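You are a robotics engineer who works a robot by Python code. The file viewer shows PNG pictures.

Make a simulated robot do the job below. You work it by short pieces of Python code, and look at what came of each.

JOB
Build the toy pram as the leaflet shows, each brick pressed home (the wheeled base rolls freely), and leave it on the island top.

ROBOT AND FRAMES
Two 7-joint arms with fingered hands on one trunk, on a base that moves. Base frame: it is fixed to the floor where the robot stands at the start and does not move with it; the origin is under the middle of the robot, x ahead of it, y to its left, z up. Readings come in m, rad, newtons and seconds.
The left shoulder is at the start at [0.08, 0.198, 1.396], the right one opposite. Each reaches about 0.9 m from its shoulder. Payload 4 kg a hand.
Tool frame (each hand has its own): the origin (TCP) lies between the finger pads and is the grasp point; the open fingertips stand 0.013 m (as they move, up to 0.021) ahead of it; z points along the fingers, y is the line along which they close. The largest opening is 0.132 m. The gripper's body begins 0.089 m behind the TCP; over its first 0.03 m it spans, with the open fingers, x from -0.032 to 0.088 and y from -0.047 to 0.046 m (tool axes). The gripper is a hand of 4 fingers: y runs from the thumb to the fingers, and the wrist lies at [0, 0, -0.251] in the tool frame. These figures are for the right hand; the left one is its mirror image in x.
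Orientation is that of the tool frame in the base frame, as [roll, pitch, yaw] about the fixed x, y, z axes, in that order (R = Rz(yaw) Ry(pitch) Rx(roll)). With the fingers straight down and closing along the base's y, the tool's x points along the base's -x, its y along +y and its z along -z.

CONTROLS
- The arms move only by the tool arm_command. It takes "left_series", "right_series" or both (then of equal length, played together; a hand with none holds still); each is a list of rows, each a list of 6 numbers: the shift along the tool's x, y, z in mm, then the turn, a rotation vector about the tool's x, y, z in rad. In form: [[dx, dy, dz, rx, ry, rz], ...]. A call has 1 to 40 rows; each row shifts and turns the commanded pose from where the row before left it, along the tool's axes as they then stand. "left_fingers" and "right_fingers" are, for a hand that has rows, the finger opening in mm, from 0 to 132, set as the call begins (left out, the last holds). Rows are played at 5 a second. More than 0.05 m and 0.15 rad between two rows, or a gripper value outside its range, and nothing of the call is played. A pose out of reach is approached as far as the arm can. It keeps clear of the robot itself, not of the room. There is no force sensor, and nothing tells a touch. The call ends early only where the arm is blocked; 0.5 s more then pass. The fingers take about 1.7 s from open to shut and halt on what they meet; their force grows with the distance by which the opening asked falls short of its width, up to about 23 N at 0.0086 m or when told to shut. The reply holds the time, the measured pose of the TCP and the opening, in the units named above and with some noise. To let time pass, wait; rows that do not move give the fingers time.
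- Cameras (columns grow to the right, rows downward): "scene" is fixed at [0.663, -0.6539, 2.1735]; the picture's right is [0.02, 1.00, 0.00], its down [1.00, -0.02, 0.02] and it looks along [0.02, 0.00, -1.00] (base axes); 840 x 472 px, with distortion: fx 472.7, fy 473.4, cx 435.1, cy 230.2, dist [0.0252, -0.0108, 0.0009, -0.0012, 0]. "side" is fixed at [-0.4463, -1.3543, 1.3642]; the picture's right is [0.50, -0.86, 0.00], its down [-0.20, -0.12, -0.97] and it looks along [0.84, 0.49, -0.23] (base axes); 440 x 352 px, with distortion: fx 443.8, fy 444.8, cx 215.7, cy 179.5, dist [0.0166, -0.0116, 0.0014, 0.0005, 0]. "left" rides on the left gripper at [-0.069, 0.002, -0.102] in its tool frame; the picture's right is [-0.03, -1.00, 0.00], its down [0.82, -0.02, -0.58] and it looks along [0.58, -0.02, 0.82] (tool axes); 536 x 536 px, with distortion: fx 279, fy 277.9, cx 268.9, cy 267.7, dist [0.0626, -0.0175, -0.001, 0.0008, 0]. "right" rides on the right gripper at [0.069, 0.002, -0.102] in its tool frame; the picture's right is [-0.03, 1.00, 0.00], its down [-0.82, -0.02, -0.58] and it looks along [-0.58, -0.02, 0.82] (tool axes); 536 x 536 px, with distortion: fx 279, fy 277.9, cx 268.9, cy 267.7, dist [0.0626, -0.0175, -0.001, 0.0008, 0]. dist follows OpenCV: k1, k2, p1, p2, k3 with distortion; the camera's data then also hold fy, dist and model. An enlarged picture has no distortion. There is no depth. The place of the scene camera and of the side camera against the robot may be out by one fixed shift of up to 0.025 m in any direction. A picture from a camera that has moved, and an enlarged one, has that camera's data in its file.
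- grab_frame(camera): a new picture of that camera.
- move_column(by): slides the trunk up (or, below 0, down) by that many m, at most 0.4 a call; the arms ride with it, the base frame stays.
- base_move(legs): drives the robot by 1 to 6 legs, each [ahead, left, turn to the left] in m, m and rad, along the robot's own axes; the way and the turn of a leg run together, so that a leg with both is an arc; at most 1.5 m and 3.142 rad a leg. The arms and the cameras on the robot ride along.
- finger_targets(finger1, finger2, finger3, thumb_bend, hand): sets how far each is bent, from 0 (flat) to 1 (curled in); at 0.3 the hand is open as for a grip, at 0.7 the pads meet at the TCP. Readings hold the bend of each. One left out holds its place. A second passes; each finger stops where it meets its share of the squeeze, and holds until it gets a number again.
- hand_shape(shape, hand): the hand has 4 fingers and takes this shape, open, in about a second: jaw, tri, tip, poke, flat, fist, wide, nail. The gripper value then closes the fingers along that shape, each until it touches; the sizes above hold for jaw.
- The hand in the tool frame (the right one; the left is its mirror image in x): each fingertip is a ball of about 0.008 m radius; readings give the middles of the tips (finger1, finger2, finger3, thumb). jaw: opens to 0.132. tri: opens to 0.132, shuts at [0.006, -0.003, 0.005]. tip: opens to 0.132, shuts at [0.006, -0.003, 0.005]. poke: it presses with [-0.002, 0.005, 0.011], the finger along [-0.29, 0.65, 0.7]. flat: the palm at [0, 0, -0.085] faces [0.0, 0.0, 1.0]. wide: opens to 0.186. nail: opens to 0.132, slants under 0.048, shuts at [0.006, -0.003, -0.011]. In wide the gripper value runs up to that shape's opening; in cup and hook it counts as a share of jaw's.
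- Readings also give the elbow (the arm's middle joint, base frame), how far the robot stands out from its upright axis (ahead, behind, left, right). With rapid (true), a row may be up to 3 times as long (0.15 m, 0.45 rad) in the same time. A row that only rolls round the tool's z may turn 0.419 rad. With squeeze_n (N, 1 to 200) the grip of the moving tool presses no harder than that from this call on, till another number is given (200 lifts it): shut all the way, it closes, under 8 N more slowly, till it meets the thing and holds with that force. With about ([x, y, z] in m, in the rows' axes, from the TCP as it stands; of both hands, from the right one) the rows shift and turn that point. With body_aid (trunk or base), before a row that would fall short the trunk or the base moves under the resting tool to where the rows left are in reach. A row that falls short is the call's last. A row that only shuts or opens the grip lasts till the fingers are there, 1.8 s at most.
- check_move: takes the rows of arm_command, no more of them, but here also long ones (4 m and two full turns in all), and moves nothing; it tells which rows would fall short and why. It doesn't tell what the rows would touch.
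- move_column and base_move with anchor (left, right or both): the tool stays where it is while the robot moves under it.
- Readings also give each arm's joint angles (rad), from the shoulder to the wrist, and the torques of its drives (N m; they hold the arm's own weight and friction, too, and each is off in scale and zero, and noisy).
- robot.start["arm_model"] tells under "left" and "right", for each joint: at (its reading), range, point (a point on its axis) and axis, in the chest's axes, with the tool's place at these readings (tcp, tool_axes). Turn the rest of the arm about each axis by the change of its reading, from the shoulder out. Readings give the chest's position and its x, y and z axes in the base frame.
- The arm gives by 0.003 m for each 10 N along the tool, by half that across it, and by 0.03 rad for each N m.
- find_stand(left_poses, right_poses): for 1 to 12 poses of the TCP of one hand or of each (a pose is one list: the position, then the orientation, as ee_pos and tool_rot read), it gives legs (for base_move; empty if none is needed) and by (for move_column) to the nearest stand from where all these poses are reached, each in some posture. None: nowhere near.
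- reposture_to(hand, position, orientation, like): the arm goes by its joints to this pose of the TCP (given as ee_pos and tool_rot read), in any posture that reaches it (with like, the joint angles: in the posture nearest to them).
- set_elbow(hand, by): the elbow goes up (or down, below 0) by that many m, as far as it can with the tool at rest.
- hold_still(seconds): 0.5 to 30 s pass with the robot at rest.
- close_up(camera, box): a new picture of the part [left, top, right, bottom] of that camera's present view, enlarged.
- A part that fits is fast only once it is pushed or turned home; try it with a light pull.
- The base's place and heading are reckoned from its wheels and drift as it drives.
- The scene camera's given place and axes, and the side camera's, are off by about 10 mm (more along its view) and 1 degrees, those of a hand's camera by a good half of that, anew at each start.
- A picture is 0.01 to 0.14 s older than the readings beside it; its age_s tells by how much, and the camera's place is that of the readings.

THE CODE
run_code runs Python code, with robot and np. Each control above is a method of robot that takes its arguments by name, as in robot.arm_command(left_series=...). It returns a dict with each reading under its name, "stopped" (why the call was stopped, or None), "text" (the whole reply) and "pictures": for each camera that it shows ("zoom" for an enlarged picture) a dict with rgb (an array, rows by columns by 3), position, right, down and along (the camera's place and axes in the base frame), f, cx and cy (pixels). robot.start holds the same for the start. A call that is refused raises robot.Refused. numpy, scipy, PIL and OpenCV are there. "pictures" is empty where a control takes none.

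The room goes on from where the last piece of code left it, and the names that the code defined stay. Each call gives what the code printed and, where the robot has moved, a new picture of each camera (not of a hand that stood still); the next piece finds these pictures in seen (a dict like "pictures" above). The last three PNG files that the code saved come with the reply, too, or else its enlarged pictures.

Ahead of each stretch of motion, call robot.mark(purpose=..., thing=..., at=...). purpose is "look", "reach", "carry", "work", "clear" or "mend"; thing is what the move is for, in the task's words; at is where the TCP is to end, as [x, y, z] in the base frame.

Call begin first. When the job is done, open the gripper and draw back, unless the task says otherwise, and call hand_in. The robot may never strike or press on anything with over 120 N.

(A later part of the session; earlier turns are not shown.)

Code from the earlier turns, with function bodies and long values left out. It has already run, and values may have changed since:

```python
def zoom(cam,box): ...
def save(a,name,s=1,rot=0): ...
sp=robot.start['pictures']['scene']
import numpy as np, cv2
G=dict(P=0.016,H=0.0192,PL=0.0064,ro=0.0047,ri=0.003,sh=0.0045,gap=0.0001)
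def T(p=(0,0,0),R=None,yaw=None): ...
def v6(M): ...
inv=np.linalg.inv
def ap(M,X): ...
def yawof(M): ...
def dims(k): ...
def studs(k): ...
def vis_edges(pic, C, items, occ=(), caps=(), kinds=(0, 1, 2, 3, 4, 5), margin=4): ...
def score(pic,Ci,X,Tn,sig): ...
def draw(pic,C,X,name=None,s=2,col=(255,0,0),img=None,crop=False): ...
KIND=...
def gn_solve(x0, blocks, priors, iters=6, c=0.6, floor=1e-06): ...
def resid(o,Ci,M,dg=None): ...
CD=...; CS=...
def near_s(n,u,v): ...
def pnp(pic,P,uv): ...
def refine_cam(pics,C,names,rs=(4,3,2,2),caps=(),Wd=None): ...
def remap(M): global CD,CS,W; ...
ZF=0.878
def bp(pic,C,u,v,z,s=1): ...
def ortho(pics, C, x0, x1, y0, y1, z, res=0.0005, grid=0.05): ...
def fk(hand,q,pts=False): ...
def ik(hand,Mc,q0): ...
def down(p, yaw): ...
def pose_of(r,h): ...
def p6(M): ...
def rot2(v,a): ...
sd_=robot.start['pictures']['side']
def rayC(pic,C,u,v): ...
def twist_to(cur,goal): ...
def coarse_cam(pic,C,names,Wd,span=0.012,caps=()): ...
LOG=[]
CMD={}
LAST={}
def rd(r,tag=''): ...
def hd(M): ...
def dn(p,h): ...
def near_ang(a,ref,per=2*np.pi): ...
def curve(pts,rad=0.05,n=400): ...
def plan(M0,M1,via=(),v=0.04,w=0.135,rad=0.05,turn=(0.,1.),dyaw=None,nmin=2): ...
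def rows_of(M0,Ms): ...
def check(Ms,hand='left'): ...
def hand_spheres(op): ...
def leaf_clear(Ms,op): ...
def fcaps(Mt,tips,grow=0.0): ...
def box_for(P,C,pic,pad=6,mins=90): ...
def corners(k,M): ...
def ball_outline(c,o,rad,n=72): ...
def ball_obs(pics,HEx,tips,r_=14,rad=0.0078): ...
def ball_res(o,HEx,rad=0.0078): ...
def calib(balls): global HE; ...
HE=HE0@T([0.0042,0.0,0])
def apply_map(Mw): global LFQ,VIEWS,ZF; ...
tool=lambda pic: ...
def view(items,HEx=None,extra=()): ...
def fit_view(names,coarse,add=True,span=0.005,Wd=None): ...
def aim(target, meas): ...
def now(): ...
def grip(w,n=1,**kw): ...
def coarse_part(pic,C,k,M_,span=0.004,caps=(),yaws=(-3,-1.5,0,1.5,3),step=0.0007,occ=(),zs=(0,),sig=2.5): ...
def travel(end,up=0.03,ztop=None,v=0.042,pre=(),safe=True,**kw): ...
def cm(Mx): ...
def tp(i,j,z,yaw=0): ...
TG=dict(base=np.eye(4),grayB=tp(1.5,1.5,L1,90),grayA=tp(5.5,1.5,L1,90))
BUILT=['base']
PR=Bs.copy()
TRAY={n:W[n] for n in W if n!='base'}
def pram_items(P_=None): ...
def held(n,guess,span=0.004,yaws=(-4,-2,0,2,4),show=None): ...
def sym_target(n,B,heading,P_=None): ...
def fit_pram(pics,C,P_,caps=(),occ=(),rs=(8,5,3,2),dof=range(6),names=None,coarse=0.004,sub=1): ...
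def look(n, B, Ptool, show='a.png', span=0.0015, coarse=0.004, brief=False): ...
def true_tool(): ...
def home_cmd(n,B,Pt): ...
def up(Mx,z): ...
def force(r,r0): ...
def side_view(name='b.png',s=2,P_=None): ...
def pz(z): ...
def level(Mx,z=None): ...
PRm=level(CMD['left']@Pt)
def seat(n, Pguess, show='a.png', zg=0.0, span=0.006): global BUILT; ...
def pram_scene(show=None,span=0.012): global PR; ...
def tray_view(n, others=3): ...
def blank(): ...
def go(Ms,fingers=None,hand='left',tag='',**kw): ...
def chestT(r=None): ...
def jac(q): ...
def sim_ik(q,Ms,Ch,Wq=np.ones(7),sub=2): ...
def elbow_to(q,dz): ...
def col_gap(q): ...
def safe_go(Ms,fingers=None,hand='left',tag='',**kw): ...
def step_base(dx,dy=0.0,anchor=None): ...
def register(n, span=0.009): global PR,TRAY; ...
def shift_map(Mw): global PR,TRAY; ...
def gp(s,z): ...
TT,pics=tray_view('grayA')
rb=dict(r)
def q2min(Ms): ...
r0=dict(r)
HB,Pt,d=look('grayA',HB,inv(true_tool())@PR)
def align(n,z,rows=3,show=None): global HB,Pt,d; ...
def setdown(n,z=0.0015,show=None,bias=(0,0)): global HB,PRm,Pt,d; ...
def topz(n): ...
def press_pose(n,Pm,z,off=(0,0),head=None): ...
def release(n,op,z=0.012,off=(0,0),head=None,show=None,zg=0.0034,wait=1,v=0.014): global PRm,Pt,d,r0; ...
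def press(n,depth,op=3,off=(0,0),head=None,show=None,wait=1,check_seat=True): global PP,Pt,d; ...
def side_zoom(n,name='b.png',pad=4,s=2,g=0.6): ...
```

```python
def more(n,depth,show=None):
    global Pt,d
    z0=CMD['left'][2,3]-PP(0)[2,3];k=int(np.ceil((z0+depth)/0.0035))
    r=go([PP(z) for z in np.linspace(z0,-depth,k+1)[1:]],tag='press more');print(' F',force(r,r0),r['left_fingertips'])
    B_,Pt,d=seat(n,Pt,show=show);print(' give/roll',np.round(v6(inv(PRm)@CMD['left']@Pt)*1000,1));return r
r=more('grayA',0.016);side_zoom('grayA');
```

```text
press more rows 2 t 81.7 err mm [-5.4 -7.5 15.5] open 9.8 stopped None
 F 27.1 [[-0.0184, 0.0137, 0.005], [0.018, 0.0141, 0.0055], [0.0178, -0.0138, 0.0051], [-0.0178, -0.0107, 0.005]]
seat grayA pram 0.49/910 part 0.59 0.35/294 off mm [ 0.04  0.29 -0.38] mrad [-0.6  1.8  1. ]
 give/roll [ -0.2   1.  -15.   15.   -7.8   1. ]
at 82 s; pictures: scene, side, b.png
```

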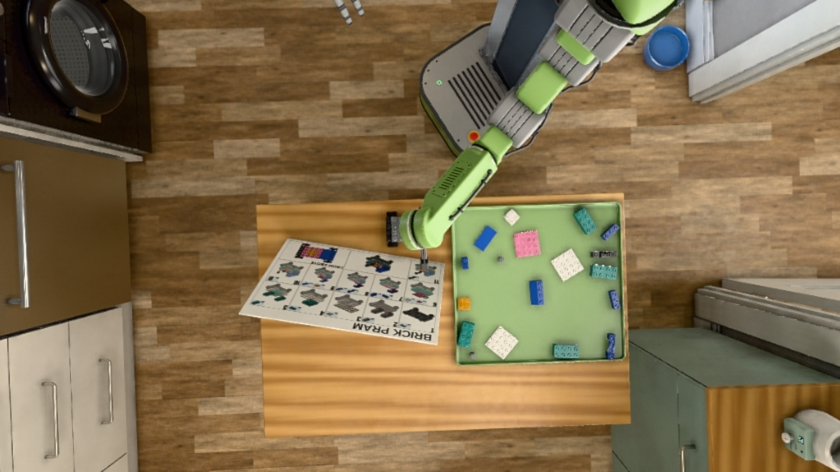

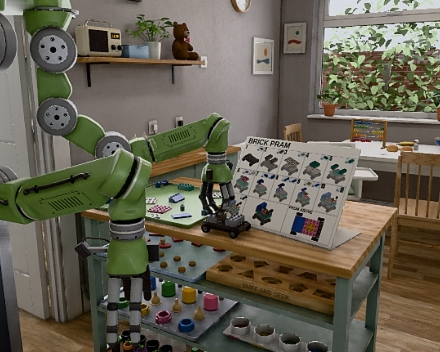

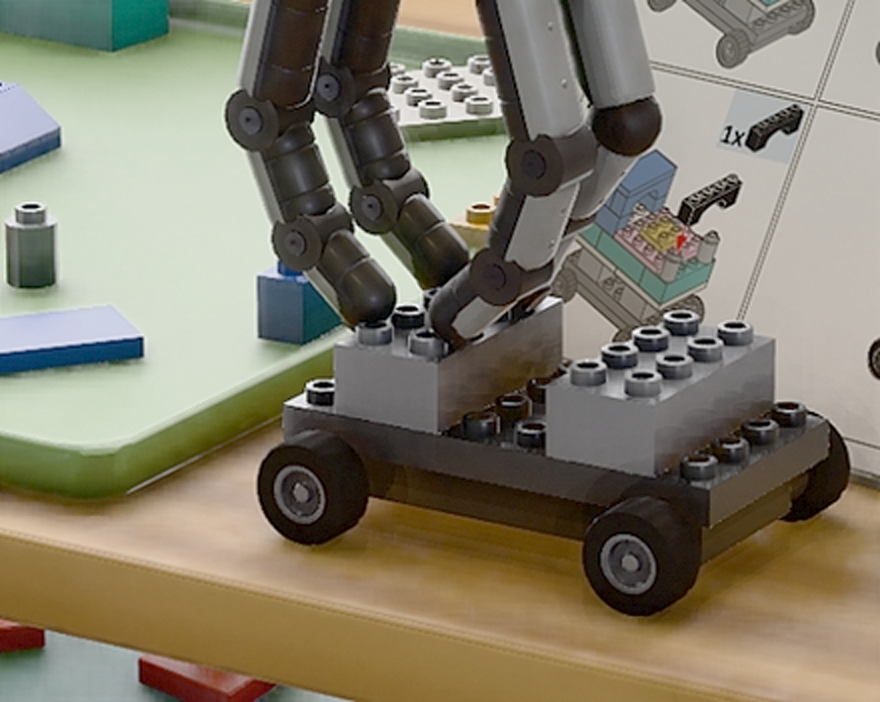

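```python
def lift_off(n,z=0.008,thing=None):
    z0=CMD['left'][2,3]-PP(0)[2,3];k=int(np.ceil((z-z0)/0.007))
    robot.mark(purpose='clear',thing=thing or NAME[n],at=[float(v) for v in PP(z)[:3,3]])
    r=go([PP(x) for x in np.linspace(z0,z,k+1)[1:]],tag='lift off')
    if n not in BUILT: BUILT.append(n)
    TRAY.pop(n,None);return r
NAME=dict(grayA='grey 2x4 brick',grayB='grey 2x4 brick',white1='white 4x4 plate',white2='white 4x4 plate',teal1='teal 2x4 brick',teal2='teal 2x4 brick',teal3='teal 2x4 brick',teal4='teal 2x4 brick',pink='pink 4x4 plate',white22='white 2x2 plate',blue3a='blue 1x3 brick',blue3b='blue 1x3 brick',blue2='blue 1x2 brick',bluearch='blue arch',slope='blue slope',yellow='yellow 2x2 plate',tile='blue tile',round1='round grey brick',round2='round grey brick',blackarch='black arch')
def grasp_pose(n,head,z,ox=0.,oy=0.):
    # part centre at (ox,oy) in the tool frame
    k=KIND[n];h=np.radians(head) if k[0]=='round' else near_ang(yawof(TRAY[n]),np.radians(head),np.pi/2)
    return dn([*TRAY[n][:2,3],ZF+z],h)@T([-ox,-oy,0])
def pram_top(): return PR[2,3]+max(topz(n) for n in BUILT)
def route(a,b,zs,zt):
    # via points between the build site (a) and the tray (b)
    via=[[a[0],a[1],zs]]
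    s=(0.77-a[0])/(b[0]-a[0]) if b[0]>0.78 else None
    if s is not None and a[1]+s*(b[1]-a[1])<-0.57: via.append([0.765,-0.565,(zs+zt)/2])
    elif b[0]<0.76: via.append([max(b[0],0.72),(a[1]+b[1])/2,(zs+zt)/2])
    return via+[[b[0],b[1],zt]]
def goto_pre(n,head,op,z=0.048,ox=0.,oy=0.,look_=True,reg=False,**kw):
    global TT,pics
    pre=cm(grasp_pose(n,head,z,ox,oy));a=CMD['left'][:3,3];b=pre[:3,3]
    via=route(a,b,max(a[2]+0.012,pram_top()+0.035),max(b[2]+0.014,0.945)) if a[1]<-0.62 else [[b[0],b[1],b[2]+0.005]]
    Ms=plan(CMD['left'],pre,via,rad=0.07,turn=(0.08,0.92));lc=leaf_clear(Ms,op/1000);q2=q2min(Ms);print('rows',len(Ms),'leaflet',round(lc,3),'q2',q2,'heading',round(np.degrees(hd(pre)),1));assert lc>0.012 and q2>-0.64
    robot.mark(purpose='reach',thing=NAME[n],at=[float(v) for v in up(pre,0.018-z)[:3,3]])
    r=safe_go(Ms,fingers=op,tag='pre '+n,squeeze_n=200,**kw)
    TT,pics=register(n) if reg else tray_view(n)
    return r
lift_off('grayA')
r=goto_pre('white1',118,74);print(r['left_fingertips'])
ps=pram_scene();side_zoom('grayA');
```

```text
lift off rows 4 t 83.1 err mm [-5.9 -3.9 -0.2] open 8.6 stopped None
rows 19 leaflet 0.056 q2 -0.2 heading 118.4
pre white1 rows 19 t 87.9 err mm [-5.8 -3.8  0.3] open 73.4 stopped None
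tray view ['white1', 'teal2', 'slope', 'white2'] score 0.73 fit 0.49 true-cmd [-1.5 -2.5 -0. ] [ 4.9 -1.5 -1.9] part moved [-0.  -0.  -0.9]
[[-0.018, 0.0453, 0.0045], [0.018, 0.0449, 0.0053], [0.0183, -0.0454, 0.0063], [-0.0192, -0.0444, 0.0046]]
scene pram: score 0.00 fit 0.85/639 [ 0.6884 -0.7304  0.9039] 89.29
at 88 s; pictures: scene, right, left, side, b.png
```

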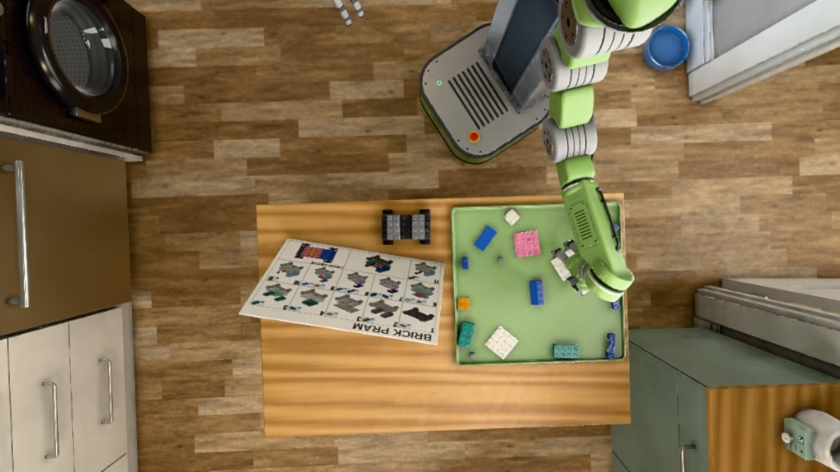

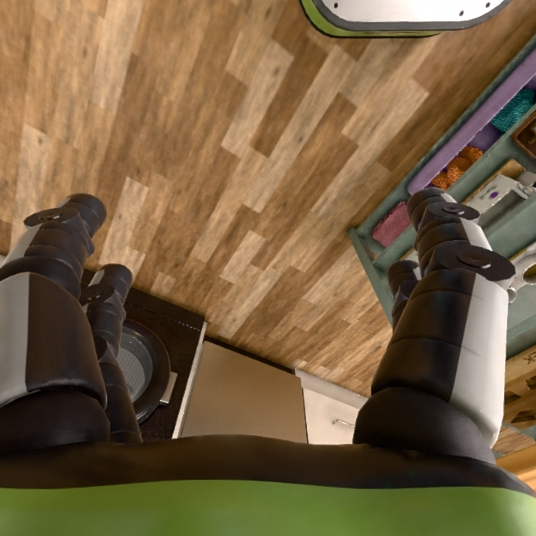

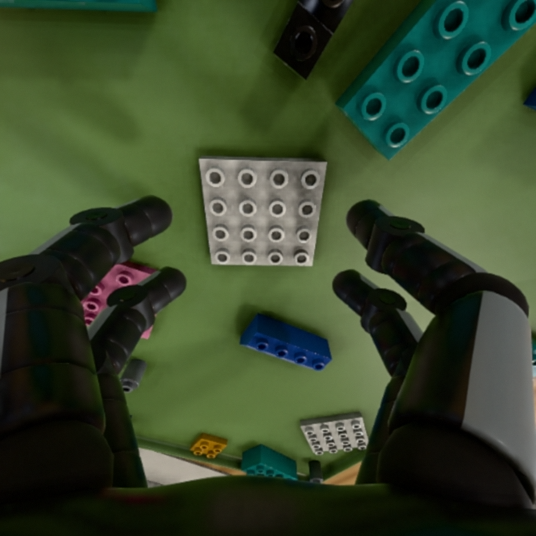

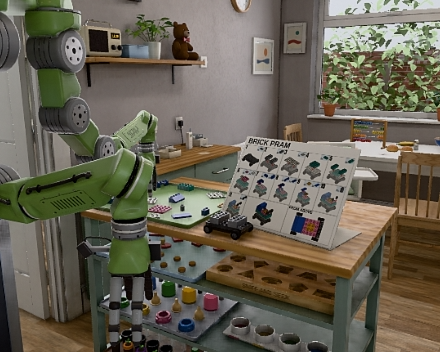

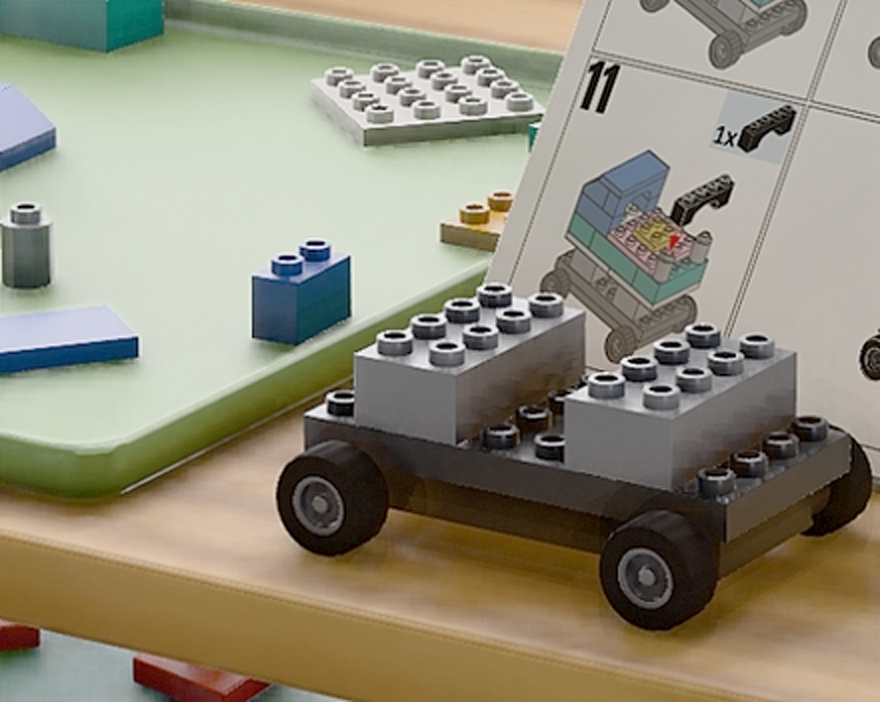

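```python
def pram_scene(show=None,span=0.02,wide=0.006):
    global PR
    ps=zoom('scene',box_for(np.vstack([corners(KIND['base'],PR),corners(KIND['base'],PR@T([0,0,0.07]))]),CS,sp,pad=16))
    X,Tn,K=vis_edges(ps,CS,pram_items(),kinds=(0,1,2));st=max(1,len(X)//350);Xl=ap(inv(PR),X[::st]);Tl=Tn[::st]@PR[:3,:3];best=(-9,)
    Dx=np.array([[a,b,0] for a in np.arange(-span,span+1e-6,0.0007) for b in np.arange(-wide,wide+1e-6,0.0007)])
    for a in np.radians([-3,-2,-1,0,1,2,3]):
        Ma=PR@T(yaw=a);s=score(ps,inv(CS),ap(Ma,Xl)[None]+(Dx@PR[:3,:3].T)[:,None],(Tl@Ma[:3,:3].T)[None],1.5);i=s.argmax()
        if s[i]>best[0]: best=(s[i],PR@T(Dx[i],yaw=a))
    P_,e,N,sd=fit_pram([ps],CS,best[1],dof=(0,1,5),coarse=0,rs=(4,3,2))
    print('scene pram: score %.2f fit %.2f/%d'%(best[0],e,N),P_[:3,3],round(np.degrees(yawof(P_)),2))
    if show:
        X,Tn,K=vis_edges(ps,CS,pram_items(P_),kinds=(0,2));draw(ps,CS,X,show,1.2)
    assert best[0]>0.3;PR=P_;return ps
PR=T([0.684,-0.742,0.9039],yaw=np.radians(88.4));ps=pram_scene('a.png')
for e in LOG[-4:]: print(e[0],e[1]['left_fingertips'],e[1]['left_opening'])
```

```text
scene pram: score 0.63 fit 0.26/2211 [ 0.6825 -0.7419  0.9039] 87.06
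press [[-0.0184, 0.0137, 0.005], [0.018, 0.0141, 0.0055], [0.0175, -0.013, 0.0063], [-0.0178, -0.0107, 0.005]] 0.0097
press more [[-0.0184, 0.0137, 0.005], [0.018, 0.0141, 0.0055], [0.0178, -0.0138, 0.0051], [-0.0178, -0.0107, 0.005]] 0.0098
lift off [[-0.0175, 0.0132, 0.0047], [0.0184, 0.013, 0.0057], [0.0178, -0.014, 0.0058], [-0.0195, -0.0119, 0.0047]] 0.0086
pre white1 [[-0.018, 0.0453, 0.0045], [0.018, 0.0449, 0.0053], [0.0183, -0.0454, 0.0063], [-0.0192, -0.0444, 0.0046]] 0.0734
at 88 s; pictures: a.png
```

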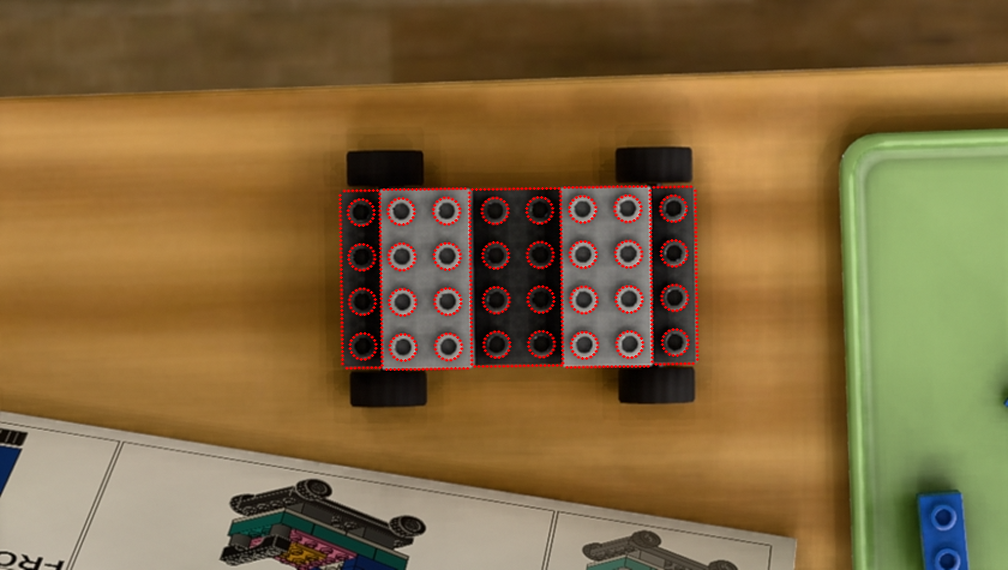

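```python
def descend(n,head,z,op=None,ox=0.,oy=0.,v=0.016,**kw):
    global GT,rb
    GT=grasp_pose(n,head,z,ox,oy);e=aim(GT,TT)
    Ms=plan(CMD['left'],up(e,0.003),[e[:3,3]+[0,0,0.022]],v=v,rad=0.015,turn=(0,0.5))+[e]
    r=go(Ms,fingers=op,tag='down',**kw);rb=dict(r);return r
def balls(name='a.png',B=None,n=None):
    f=robot.grab_frame(camera='left')['pictures']['left'];tips=np.array(LAST['left_fingertips'])
    p=zoom('left',box_for(np.vstack([tips+[0,0.014,0],tips-[0,0.014,0],tips+[0.014,0,0],tips-[0.014,0,0]]),HE,f,pad=4));p2=dict(p);p2['rgb']=(255*(p['rgb']/255.)**0.65).astype(np.uint8)
    X=np.vstack([ball_outline(t,HE[:3,3],0.0078,48)[0] for t in tips]);img=draw(p2,HE,X,None,2)
    if B is not None: X,Tn,K=vis_edges(p,HE,[(KIND[n],B)],kinds=(0,2));draw(p,HE,X,None,2,(255,255,0),img)
    save(img,name)
rpre=dict(LAST)
r=descend('white1',118,0.0142);print(force(r,rpre),r['left_fingertips'])
B0,p=held('white1',inv(GT)@TRAY['white1'])
r=grip(61,squeeze_n=3);print(r['left_fingertips'],r['left_bend'],force(r,rb))
HB,p=held('white1',B0);balls('a.png',HB,'white1')
```

```text
down rows 5 t 89.3 err mm [-5.  -3.9  2.2] open 73.5 stopped None
4.4 [[-0.018, 0.0453, 0.0045], [0.018, 0.0449, 0.0053], [0.0184, -0.0461, 0.0052], [-0.0192, -0.0444, 0.0046]]
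held white1 score 0.75 fit 0.31 N 957 pos [ 0.5  1.7 15.8] vs guess [-0.5  1.7 -1.6 -1.7 -2.5 -0.4]
grip 61 rows 1 t 90.4 err mm [-5.4 -4.6  1.7] open 60.9 stopped None
[[-0.0181, 0.0381, 0.0049], [0.0189, 0.0378, 0.0049], [0.0174, -0.0382, 0.0052], [-0.0185, -0.0383, 0.0053]] [0.52, 0.52, 0.52, 0.52] 0.3
held white1 score 0.70 fit 0.31 N 931 pos [ 0.4 -0.3 16. ] vs guess [ 0.1 -2.  -0.2 -4.   2.3  8.7]
at 90 s; pictures: scene, left, side, a.png
```

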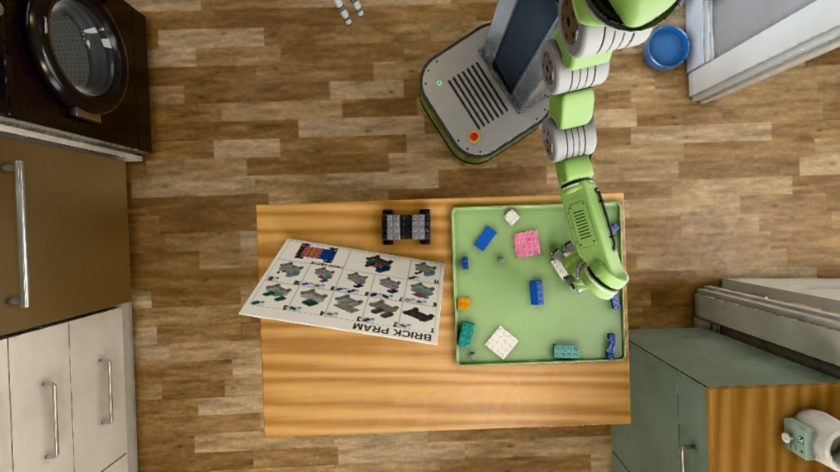

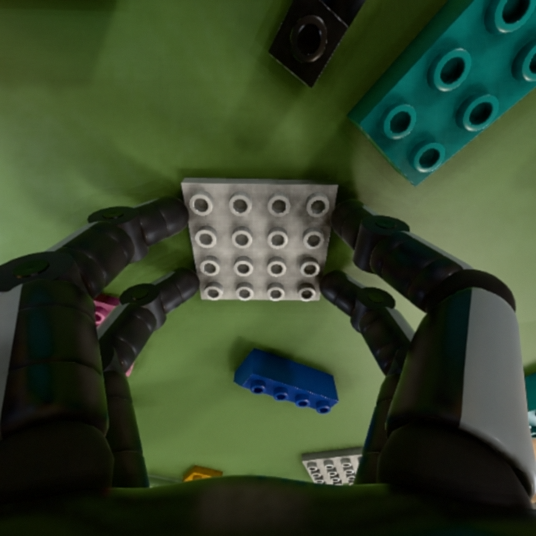

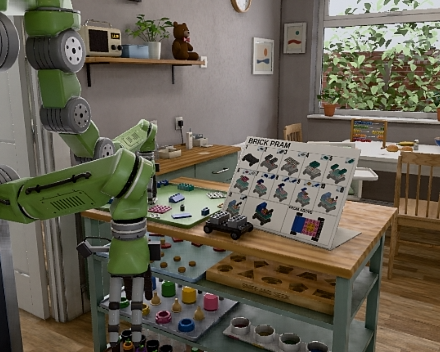

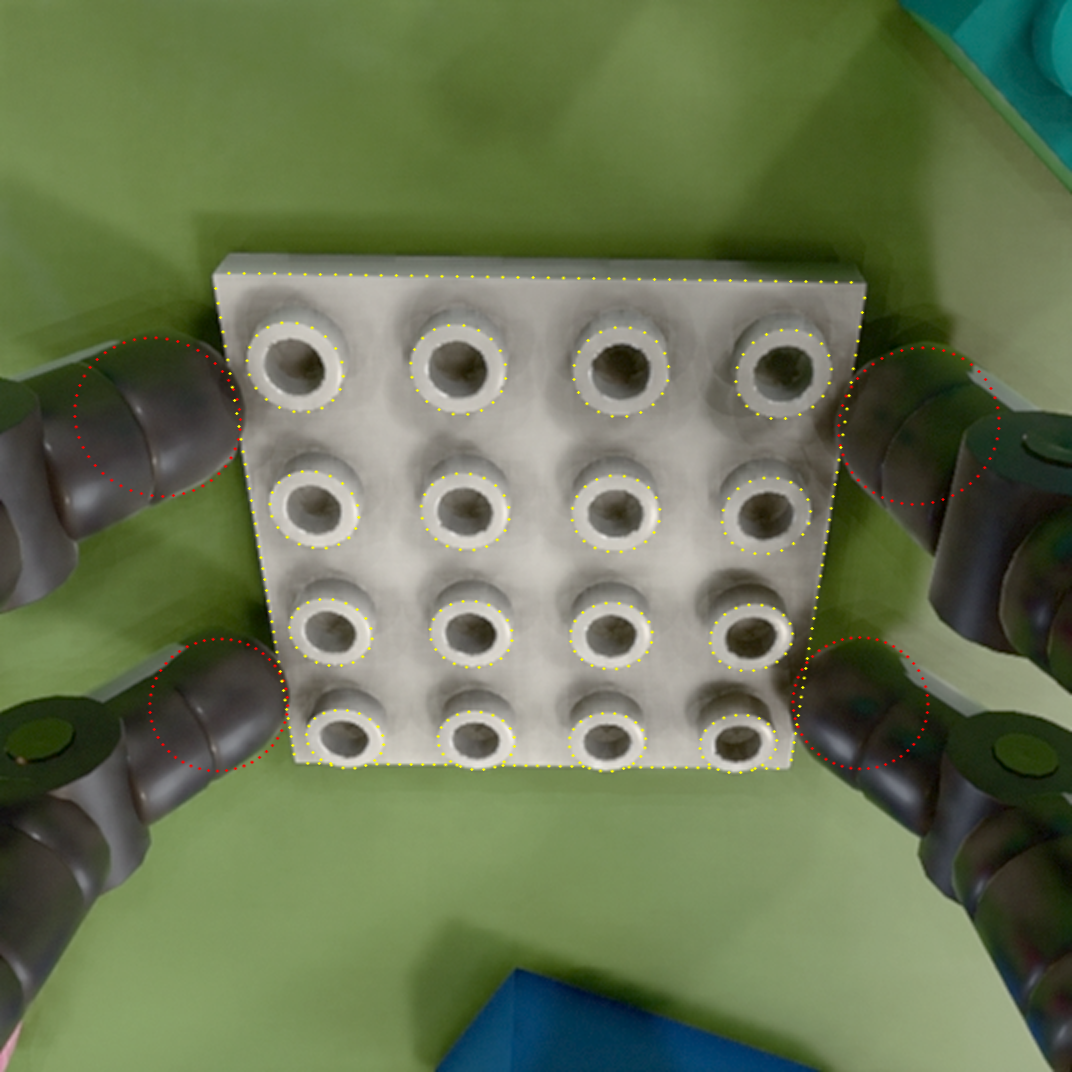

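```python
robot.mark(purpose='carry',thing=NAME['white1'],at=[0.682,-0.774,0.955])
Cp=CMD['left'].copy()
r=go([up(Cp,0.003),up(Cp,0.007),up(Cp,0.010)],tag='lift');print(r['left_fingertips'])
f=robot.grab_frame(camera='left')['pictures']['left'];p=zoom('left',box_for(corners(KIND['white1'],HB),HE,f,pad=14))
print([(z,round(coarse_part(p,HE,KIND['white1'],HB@T([0,0,-z]),0.002,yaws=(0,))[0],2)) for z in(0,.002,.004,.006,.008,.01)])
balls('a.png',HB,'white1')
```

```text
lift rows 3 t 91.3 err mm [-4.7 -3.5  0.1] open 61.3 stopped None
[[-0.0181, 0.0381, 0.0049], [0.0174, 0.0387, 0.0048], [0.0174, -0.0382, 0.0052], [-0.019, -0.0387, 0.0051]]
[(0, np.float64(0.08)), (0.002, np.float64(0.24)), (0.004, np.float64(0.43)), (0.006, np.float64(0.63)), (0.008, np.float64(0.7)), (0.01, np.float64(0.61))]
at 91 s; pictures: scene, left, side, a.png
```

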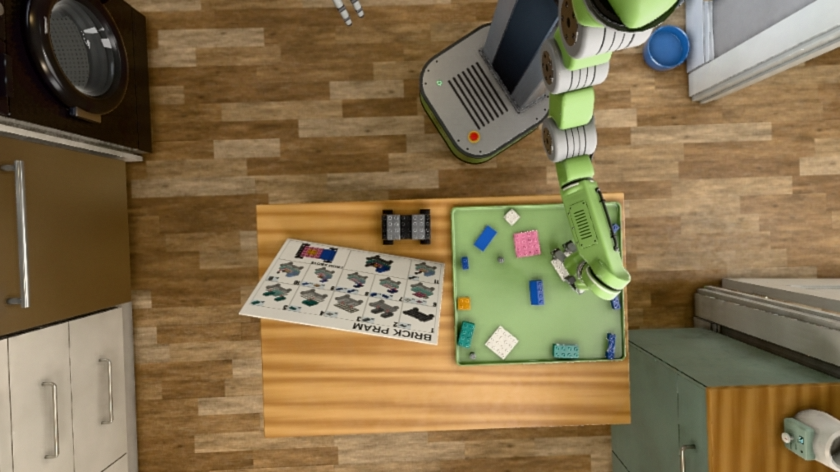

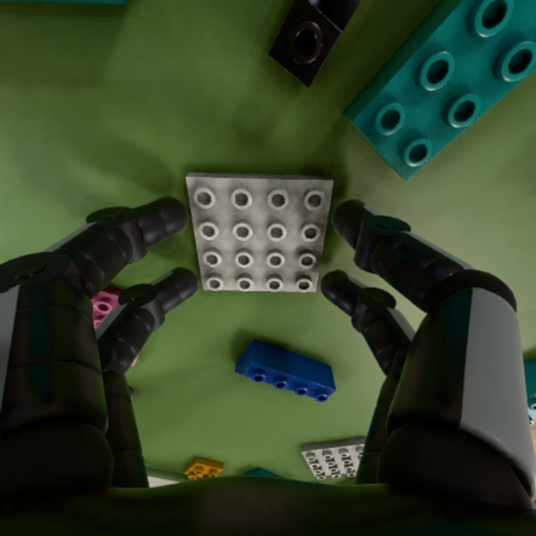

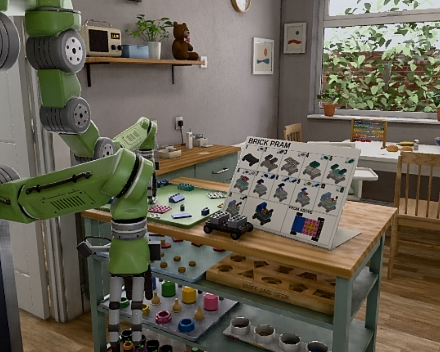

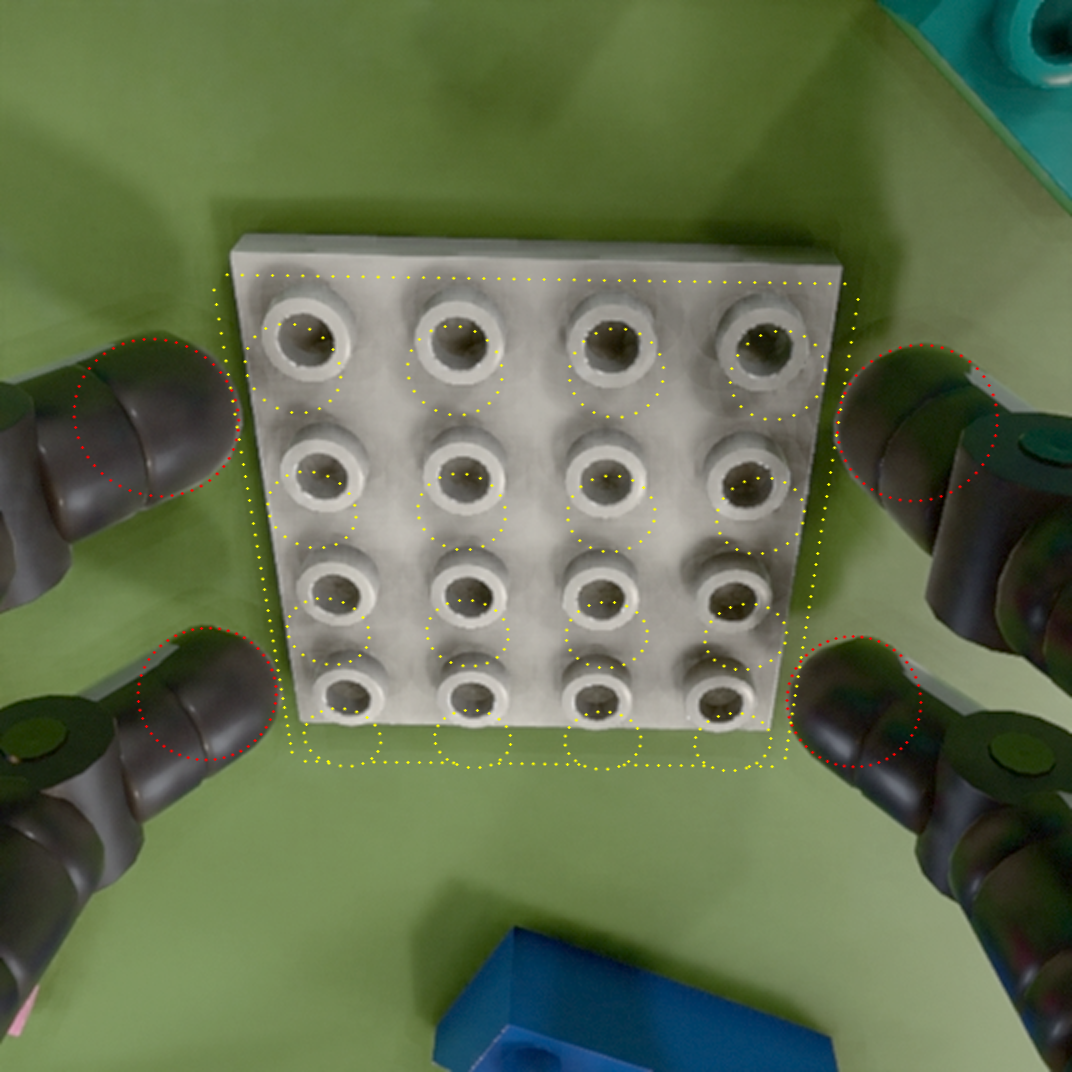

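```python
robot.mark(purpose='mend',thing=NAME['white1'],at=[float(v) for v in up(CMD['left'],-0.002)[:3,3]])
Bn,p=held('white1',HB@T([0,0,-0.008]),span=0.002)
TTa=TT@inv(Cp@inv(GT)@TT)@CMD['left'] if False else T(GT[:3,3]-Cp[:3,3])@CMD['left']
TRAY['white1']=level(TTa@Bn,ZF)
Cq=CMD['left'].copy()
r=go([up(Cq,0.007),up(Cq,0.012)],tag='rise')
r=go([CMD['left'].copy()],fingers=15,tag='narrow',squeeze_n=200);print(r['left_fingertips'])
HB,p=held('white1',Bn@T([0,0,-0.012]),span=0.002);print(HB);balls('a.png',HB,'white1')
```

```text
held white1 score 0.70 fit 0.30 N 957 pos [ 0.8  0.1 24. ] vs guess [-0.4  0.4  0.   1.1 -0.8 -8. ]
rise rows 2 t 92.0 err mm [-5.9 -3.2 -1.9] open 61.3 stopped None
narrow rows 1 t 94.4 err mm [-6.8 -3.9 -0.2] open 15.5 stopped None
[[-0.0181, 0.0148, 0.0049], [0.0185, 0.0149, 0.0045], [0.0181, -0.0149, 0.0047], [-0.0194, -0.0144, 0.0044]]
held white1 score 0.64 fit 0.36 N 585 pos [ 0.9 -0.3 36.5] vs guess [-0.1 -0.4 -0.5 -2.   1.8 -0.6]
[[-1.     -0.0002 -0.0007  0.0009]
 [-0.0003  1.      0.0066 -0.0003]
 [ 0.0007  0.0066 -1.      0.0365]
 [ 0.      0.      0.      1.    ]]
at 94 s; pictures: scene, left, side, a.png
```

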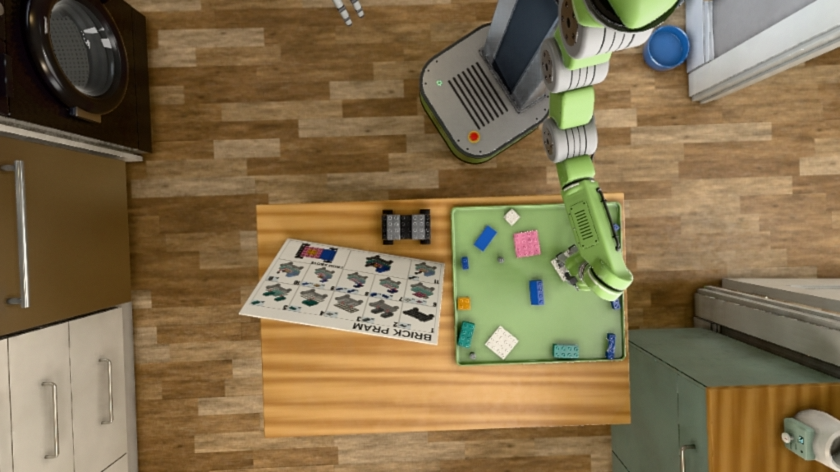

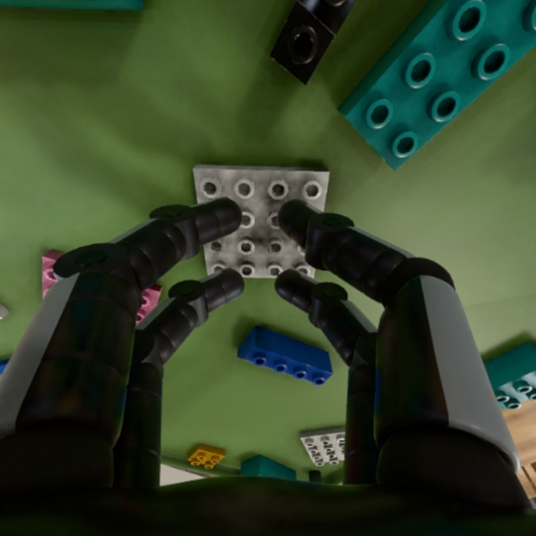

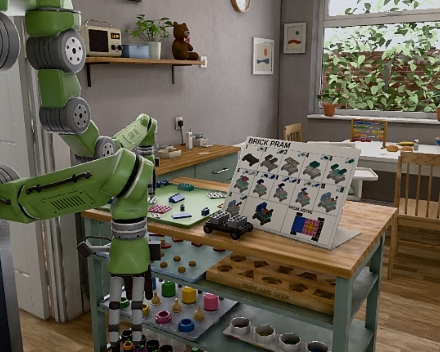

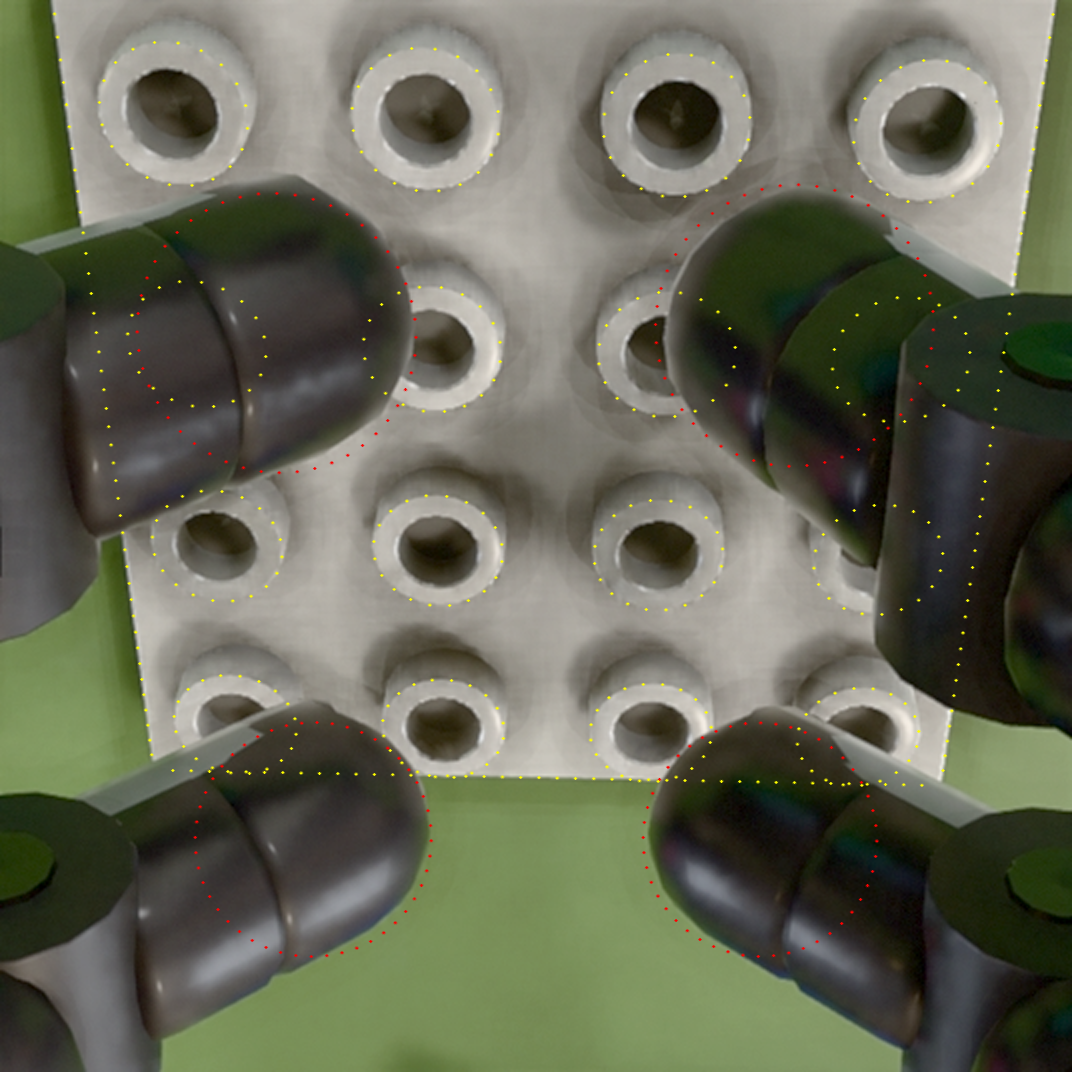

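```python
def to_part(B,z,ox=0.,oy=0.):
    # commanded pose with the tool square over part B (tool frame), TCP z above its bottom
    Bw=CMD['left']@B;h=near_ang(yawof(Bw),hd(CMD['left']),np.pi/2)
    return dn(Bw[:3,3]+[0,0,z],h)@T([-ox,-oy,0])
rpre=dict(LAST);Bw=CMD['left']@HB
e=to_part(HB,0.0212)
r=go([up(e,0.011),up(e,0.005),up(e,0.0015),e],tag='down');print(force(r,rpre),r['left_fingertips'])
B0,p=held('white1',inv(up(e,0.001))@Bw,span=0.002)
r=grip(4,squeeze_n=8);print(force(r,rpre),r['left_fingertips'])
B1,p=held('white1',B0,span=0.002)
robot.mark(purpose='carry',thing=NAME['white1'],at=[0.682,-0.774,0.96])
r=go([up(e,0.003),up(e,0.008),up(e,0.012)],tag='lift');print(r['left_fingertips'])
f=robot.grab_frame(camera='left')['pictures']['left'];p=zoom('left',box_for(corners(KIND['white1'],B1),HE,f,pad=14))
print([(z,round(coarse_part(p,HE,KIND['white1'],B1@T([0,0,-z]),0.002,yaws=(0,))[0],2)) for z in(0,.002,.004,.006,.008,.01)])
balls('a.png',B1,'white1')
```

```text
down rows 4 t 95.4 err mm [-6.2 -4.3  1.7] open 15.6 stopped None
2.6 [[-0.0181, 0.0148, 0.0049], [0.0173, 0.0159, 0.0057], [0.0181, -0.0149, 0.0047], [-0.0194, -0.0144, 0.0044]]
held white1 score 0.59 fit 0.42 N 468 pos [-0.1  0.1 23.2] vs guess [ 0.1  0.1 -1.  -2.1 -1.2 -0.2]
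grip 4 rows 1 t 96.1 err mm [-5.8 -4.8  1.8] open 10.2 stopped None
4.1 [[-0.0174, 0.0108, 0.0048], [0.0183, 0.0141, 0.0043], [0.0173, -0.0133, 0.0053], [-0.0174, -0.0109, 0.0052]]
held white1 score 0.56 fit 0.45 N 416 pos [-1.2 -1.4 23.1] vs guess [  1.1  -1.4   0.1  -7.2  -0.  -32.2]
lift rows 3 t 97.2 err mm [-7.2 -2.3 -0.5] open 5.1 stopped None
[[-0.0189, 0.0067, 0.0037], [0.0178, 0.0088, 0.0042], [0.0178, -0.0083, 0.0053], [-0.0179, -0.0091, 0.0046]]
[(0, np.float64(0.04)), (0.002, np.float64(0.03)), (0.004, np.float64(0.04)), (0.006, np.float64(0.04)), (0.008, np.float64(0.05)), (0.01, np.float64(0.05))]
at 97 s; pictures: scene, left, side, a.png
```

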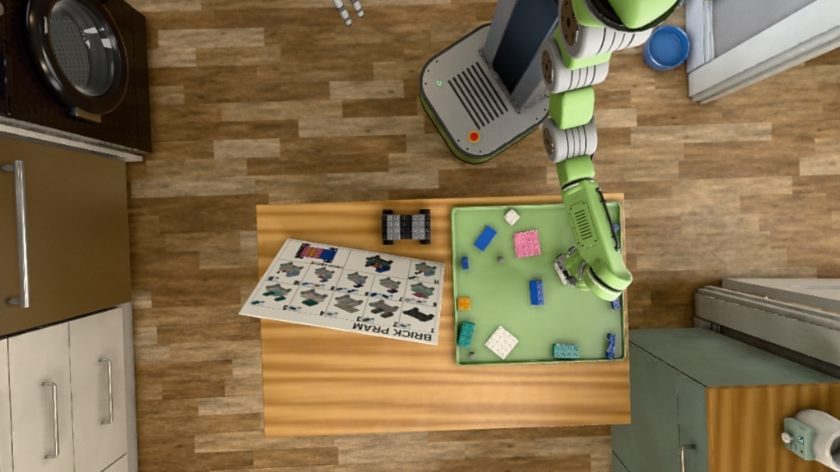

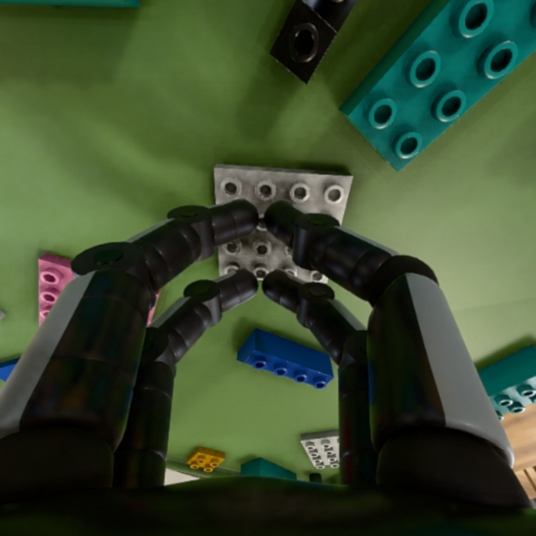

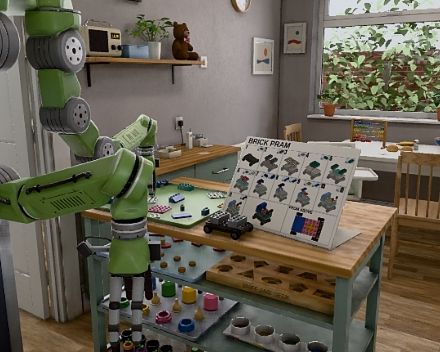

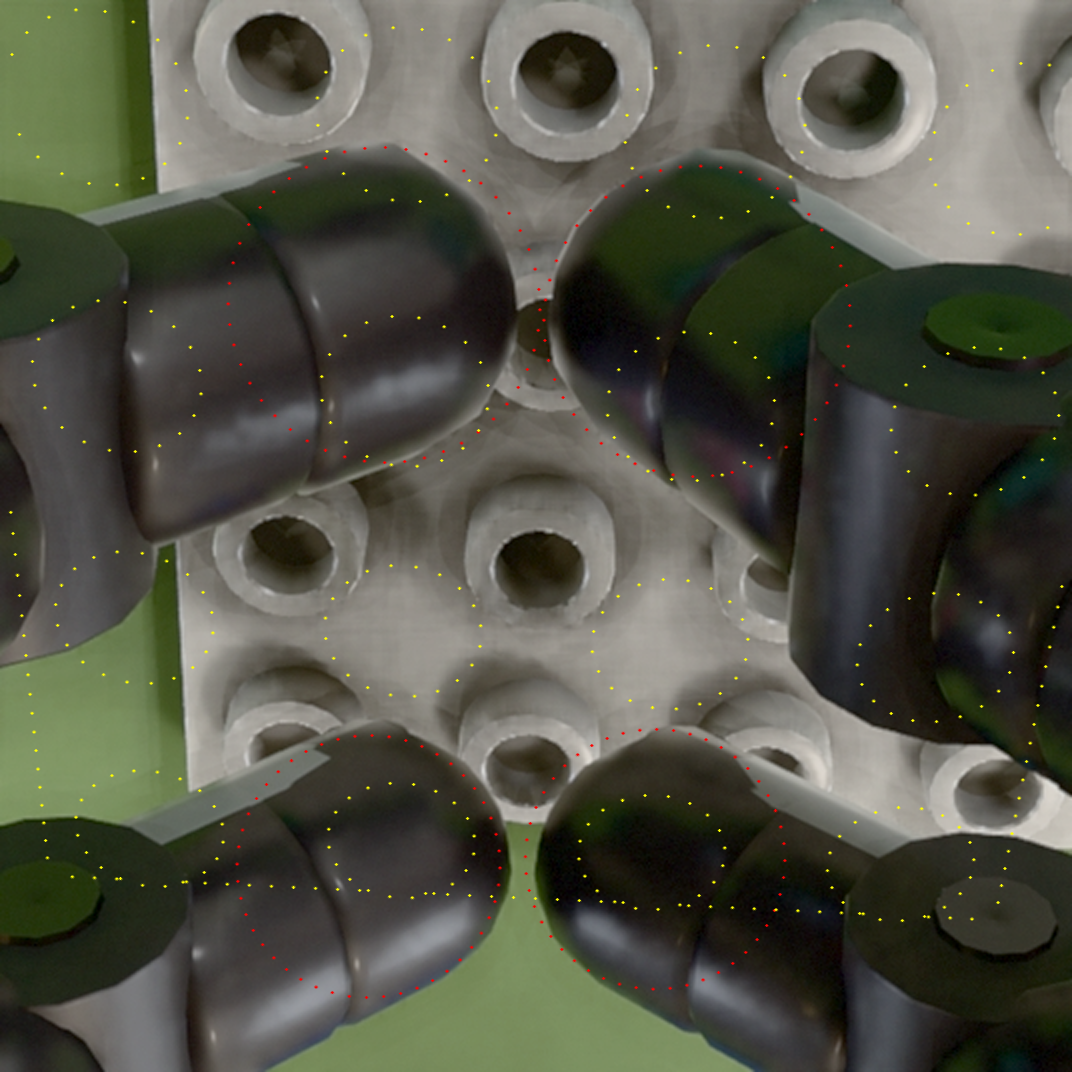

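```python
robot.mark(purpose='mend',thing=NAME['white1'],at=[float(v) for v in up(CMD['left'],-0.018)[:3,3]])
Bg=inv(CMD['left'])@Bw@T([0,-0.008,0])
s_,Bg=coarse_part(p,HE,KIND['white1'],Bg,0.005,fcaps(np.eye(4),LAST['left_fingertips']),(-6,-4,-2,0,2,4,6));print(s_)
B2,p=held('white1',Bg,span=0.001);Bw=CMD['left']@B2
e=to_part(B2,0.040)
r=go([up(CMD['left'],0.005),e],tag='rise')
r=go([e],fingers=72,tag='open',squeeze_n=200)
HB,p=held('white1',inv(CMD['left'])@Bw,span=0.002);Bw=CMD['left']@HB;rpre=dict(r)
e=to_part(HB,0.012)
r=go([up(e,0.021),up(e,0.011),up(e,0.005),up(e,0.002),e],tag='down');print(force(r,rpre),r['left_fingertips'])
B0,p=held('white1',inv(up(e,0.004))@Bw,span=0.002)
r=grip(38,squeeze_n=14);print(force(r,rpre),r['left_fingertips'])
B1,p=held('white1',B0,span=0.002);balls('a.png',B1,'white1')
```

```text
0.6267104180473939
held white1 score 0.56 fit 0.38 N 411 pos [ 0.7 -9.5 33.4] vs guess [-0.6  0.  -0.2 -9.6  0.  -4.7]
rise rows 2 t 98.1 err mm [-5.5 -4.5  0.2] open 4.8 stopped None
open rows 1 t 99.3 err mm [-6.  -4.7  0.5] open 71.1 stopped None
held white1 score 0.75 fit 0.27 N 958 pos [-0.9  0.7 39.9] vs guess [ 0.9  0.7  0.2  3.8 -2.1 -0.4]
down rows 5 t 100.8 err mm [-6.3 -3.1  4.1] open 71.8 stopped None
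6.8 [[-0.0177, 0.0453, 0.0049], [0.0184, 0.0446, 0.0048], [0.0184, -0.0453, 0.0052], [-0.0179, -0.0439, 0.0045]]
held white1 score 0.70 fit 0.30 N 964 pos [ 0.3 -0.2 15.4] vs guess [-0.3 -0.2  0.6  2.4 -0.9 -0.4]
grip 38 rows 1 t 101.9 err mm [-4.6 -3.7  5.4] open 46.4 stopped None
11.4 [[-0.0181, 0.0322, 0.005], [0.0177, 0.0313, 0.0052], [0.0177, -0.0323, 0.0047], [-0.0187, -0.0289, 0.0052]]
held white1 score 0.61 fit 0.34 N 804 pos [ 0.4 -0.3 17.5] vs guess [-0.1 -0.1 -2.1  2.5  1.1 14.2]
at 102 s; pictures: scene, left, side, a.png
```

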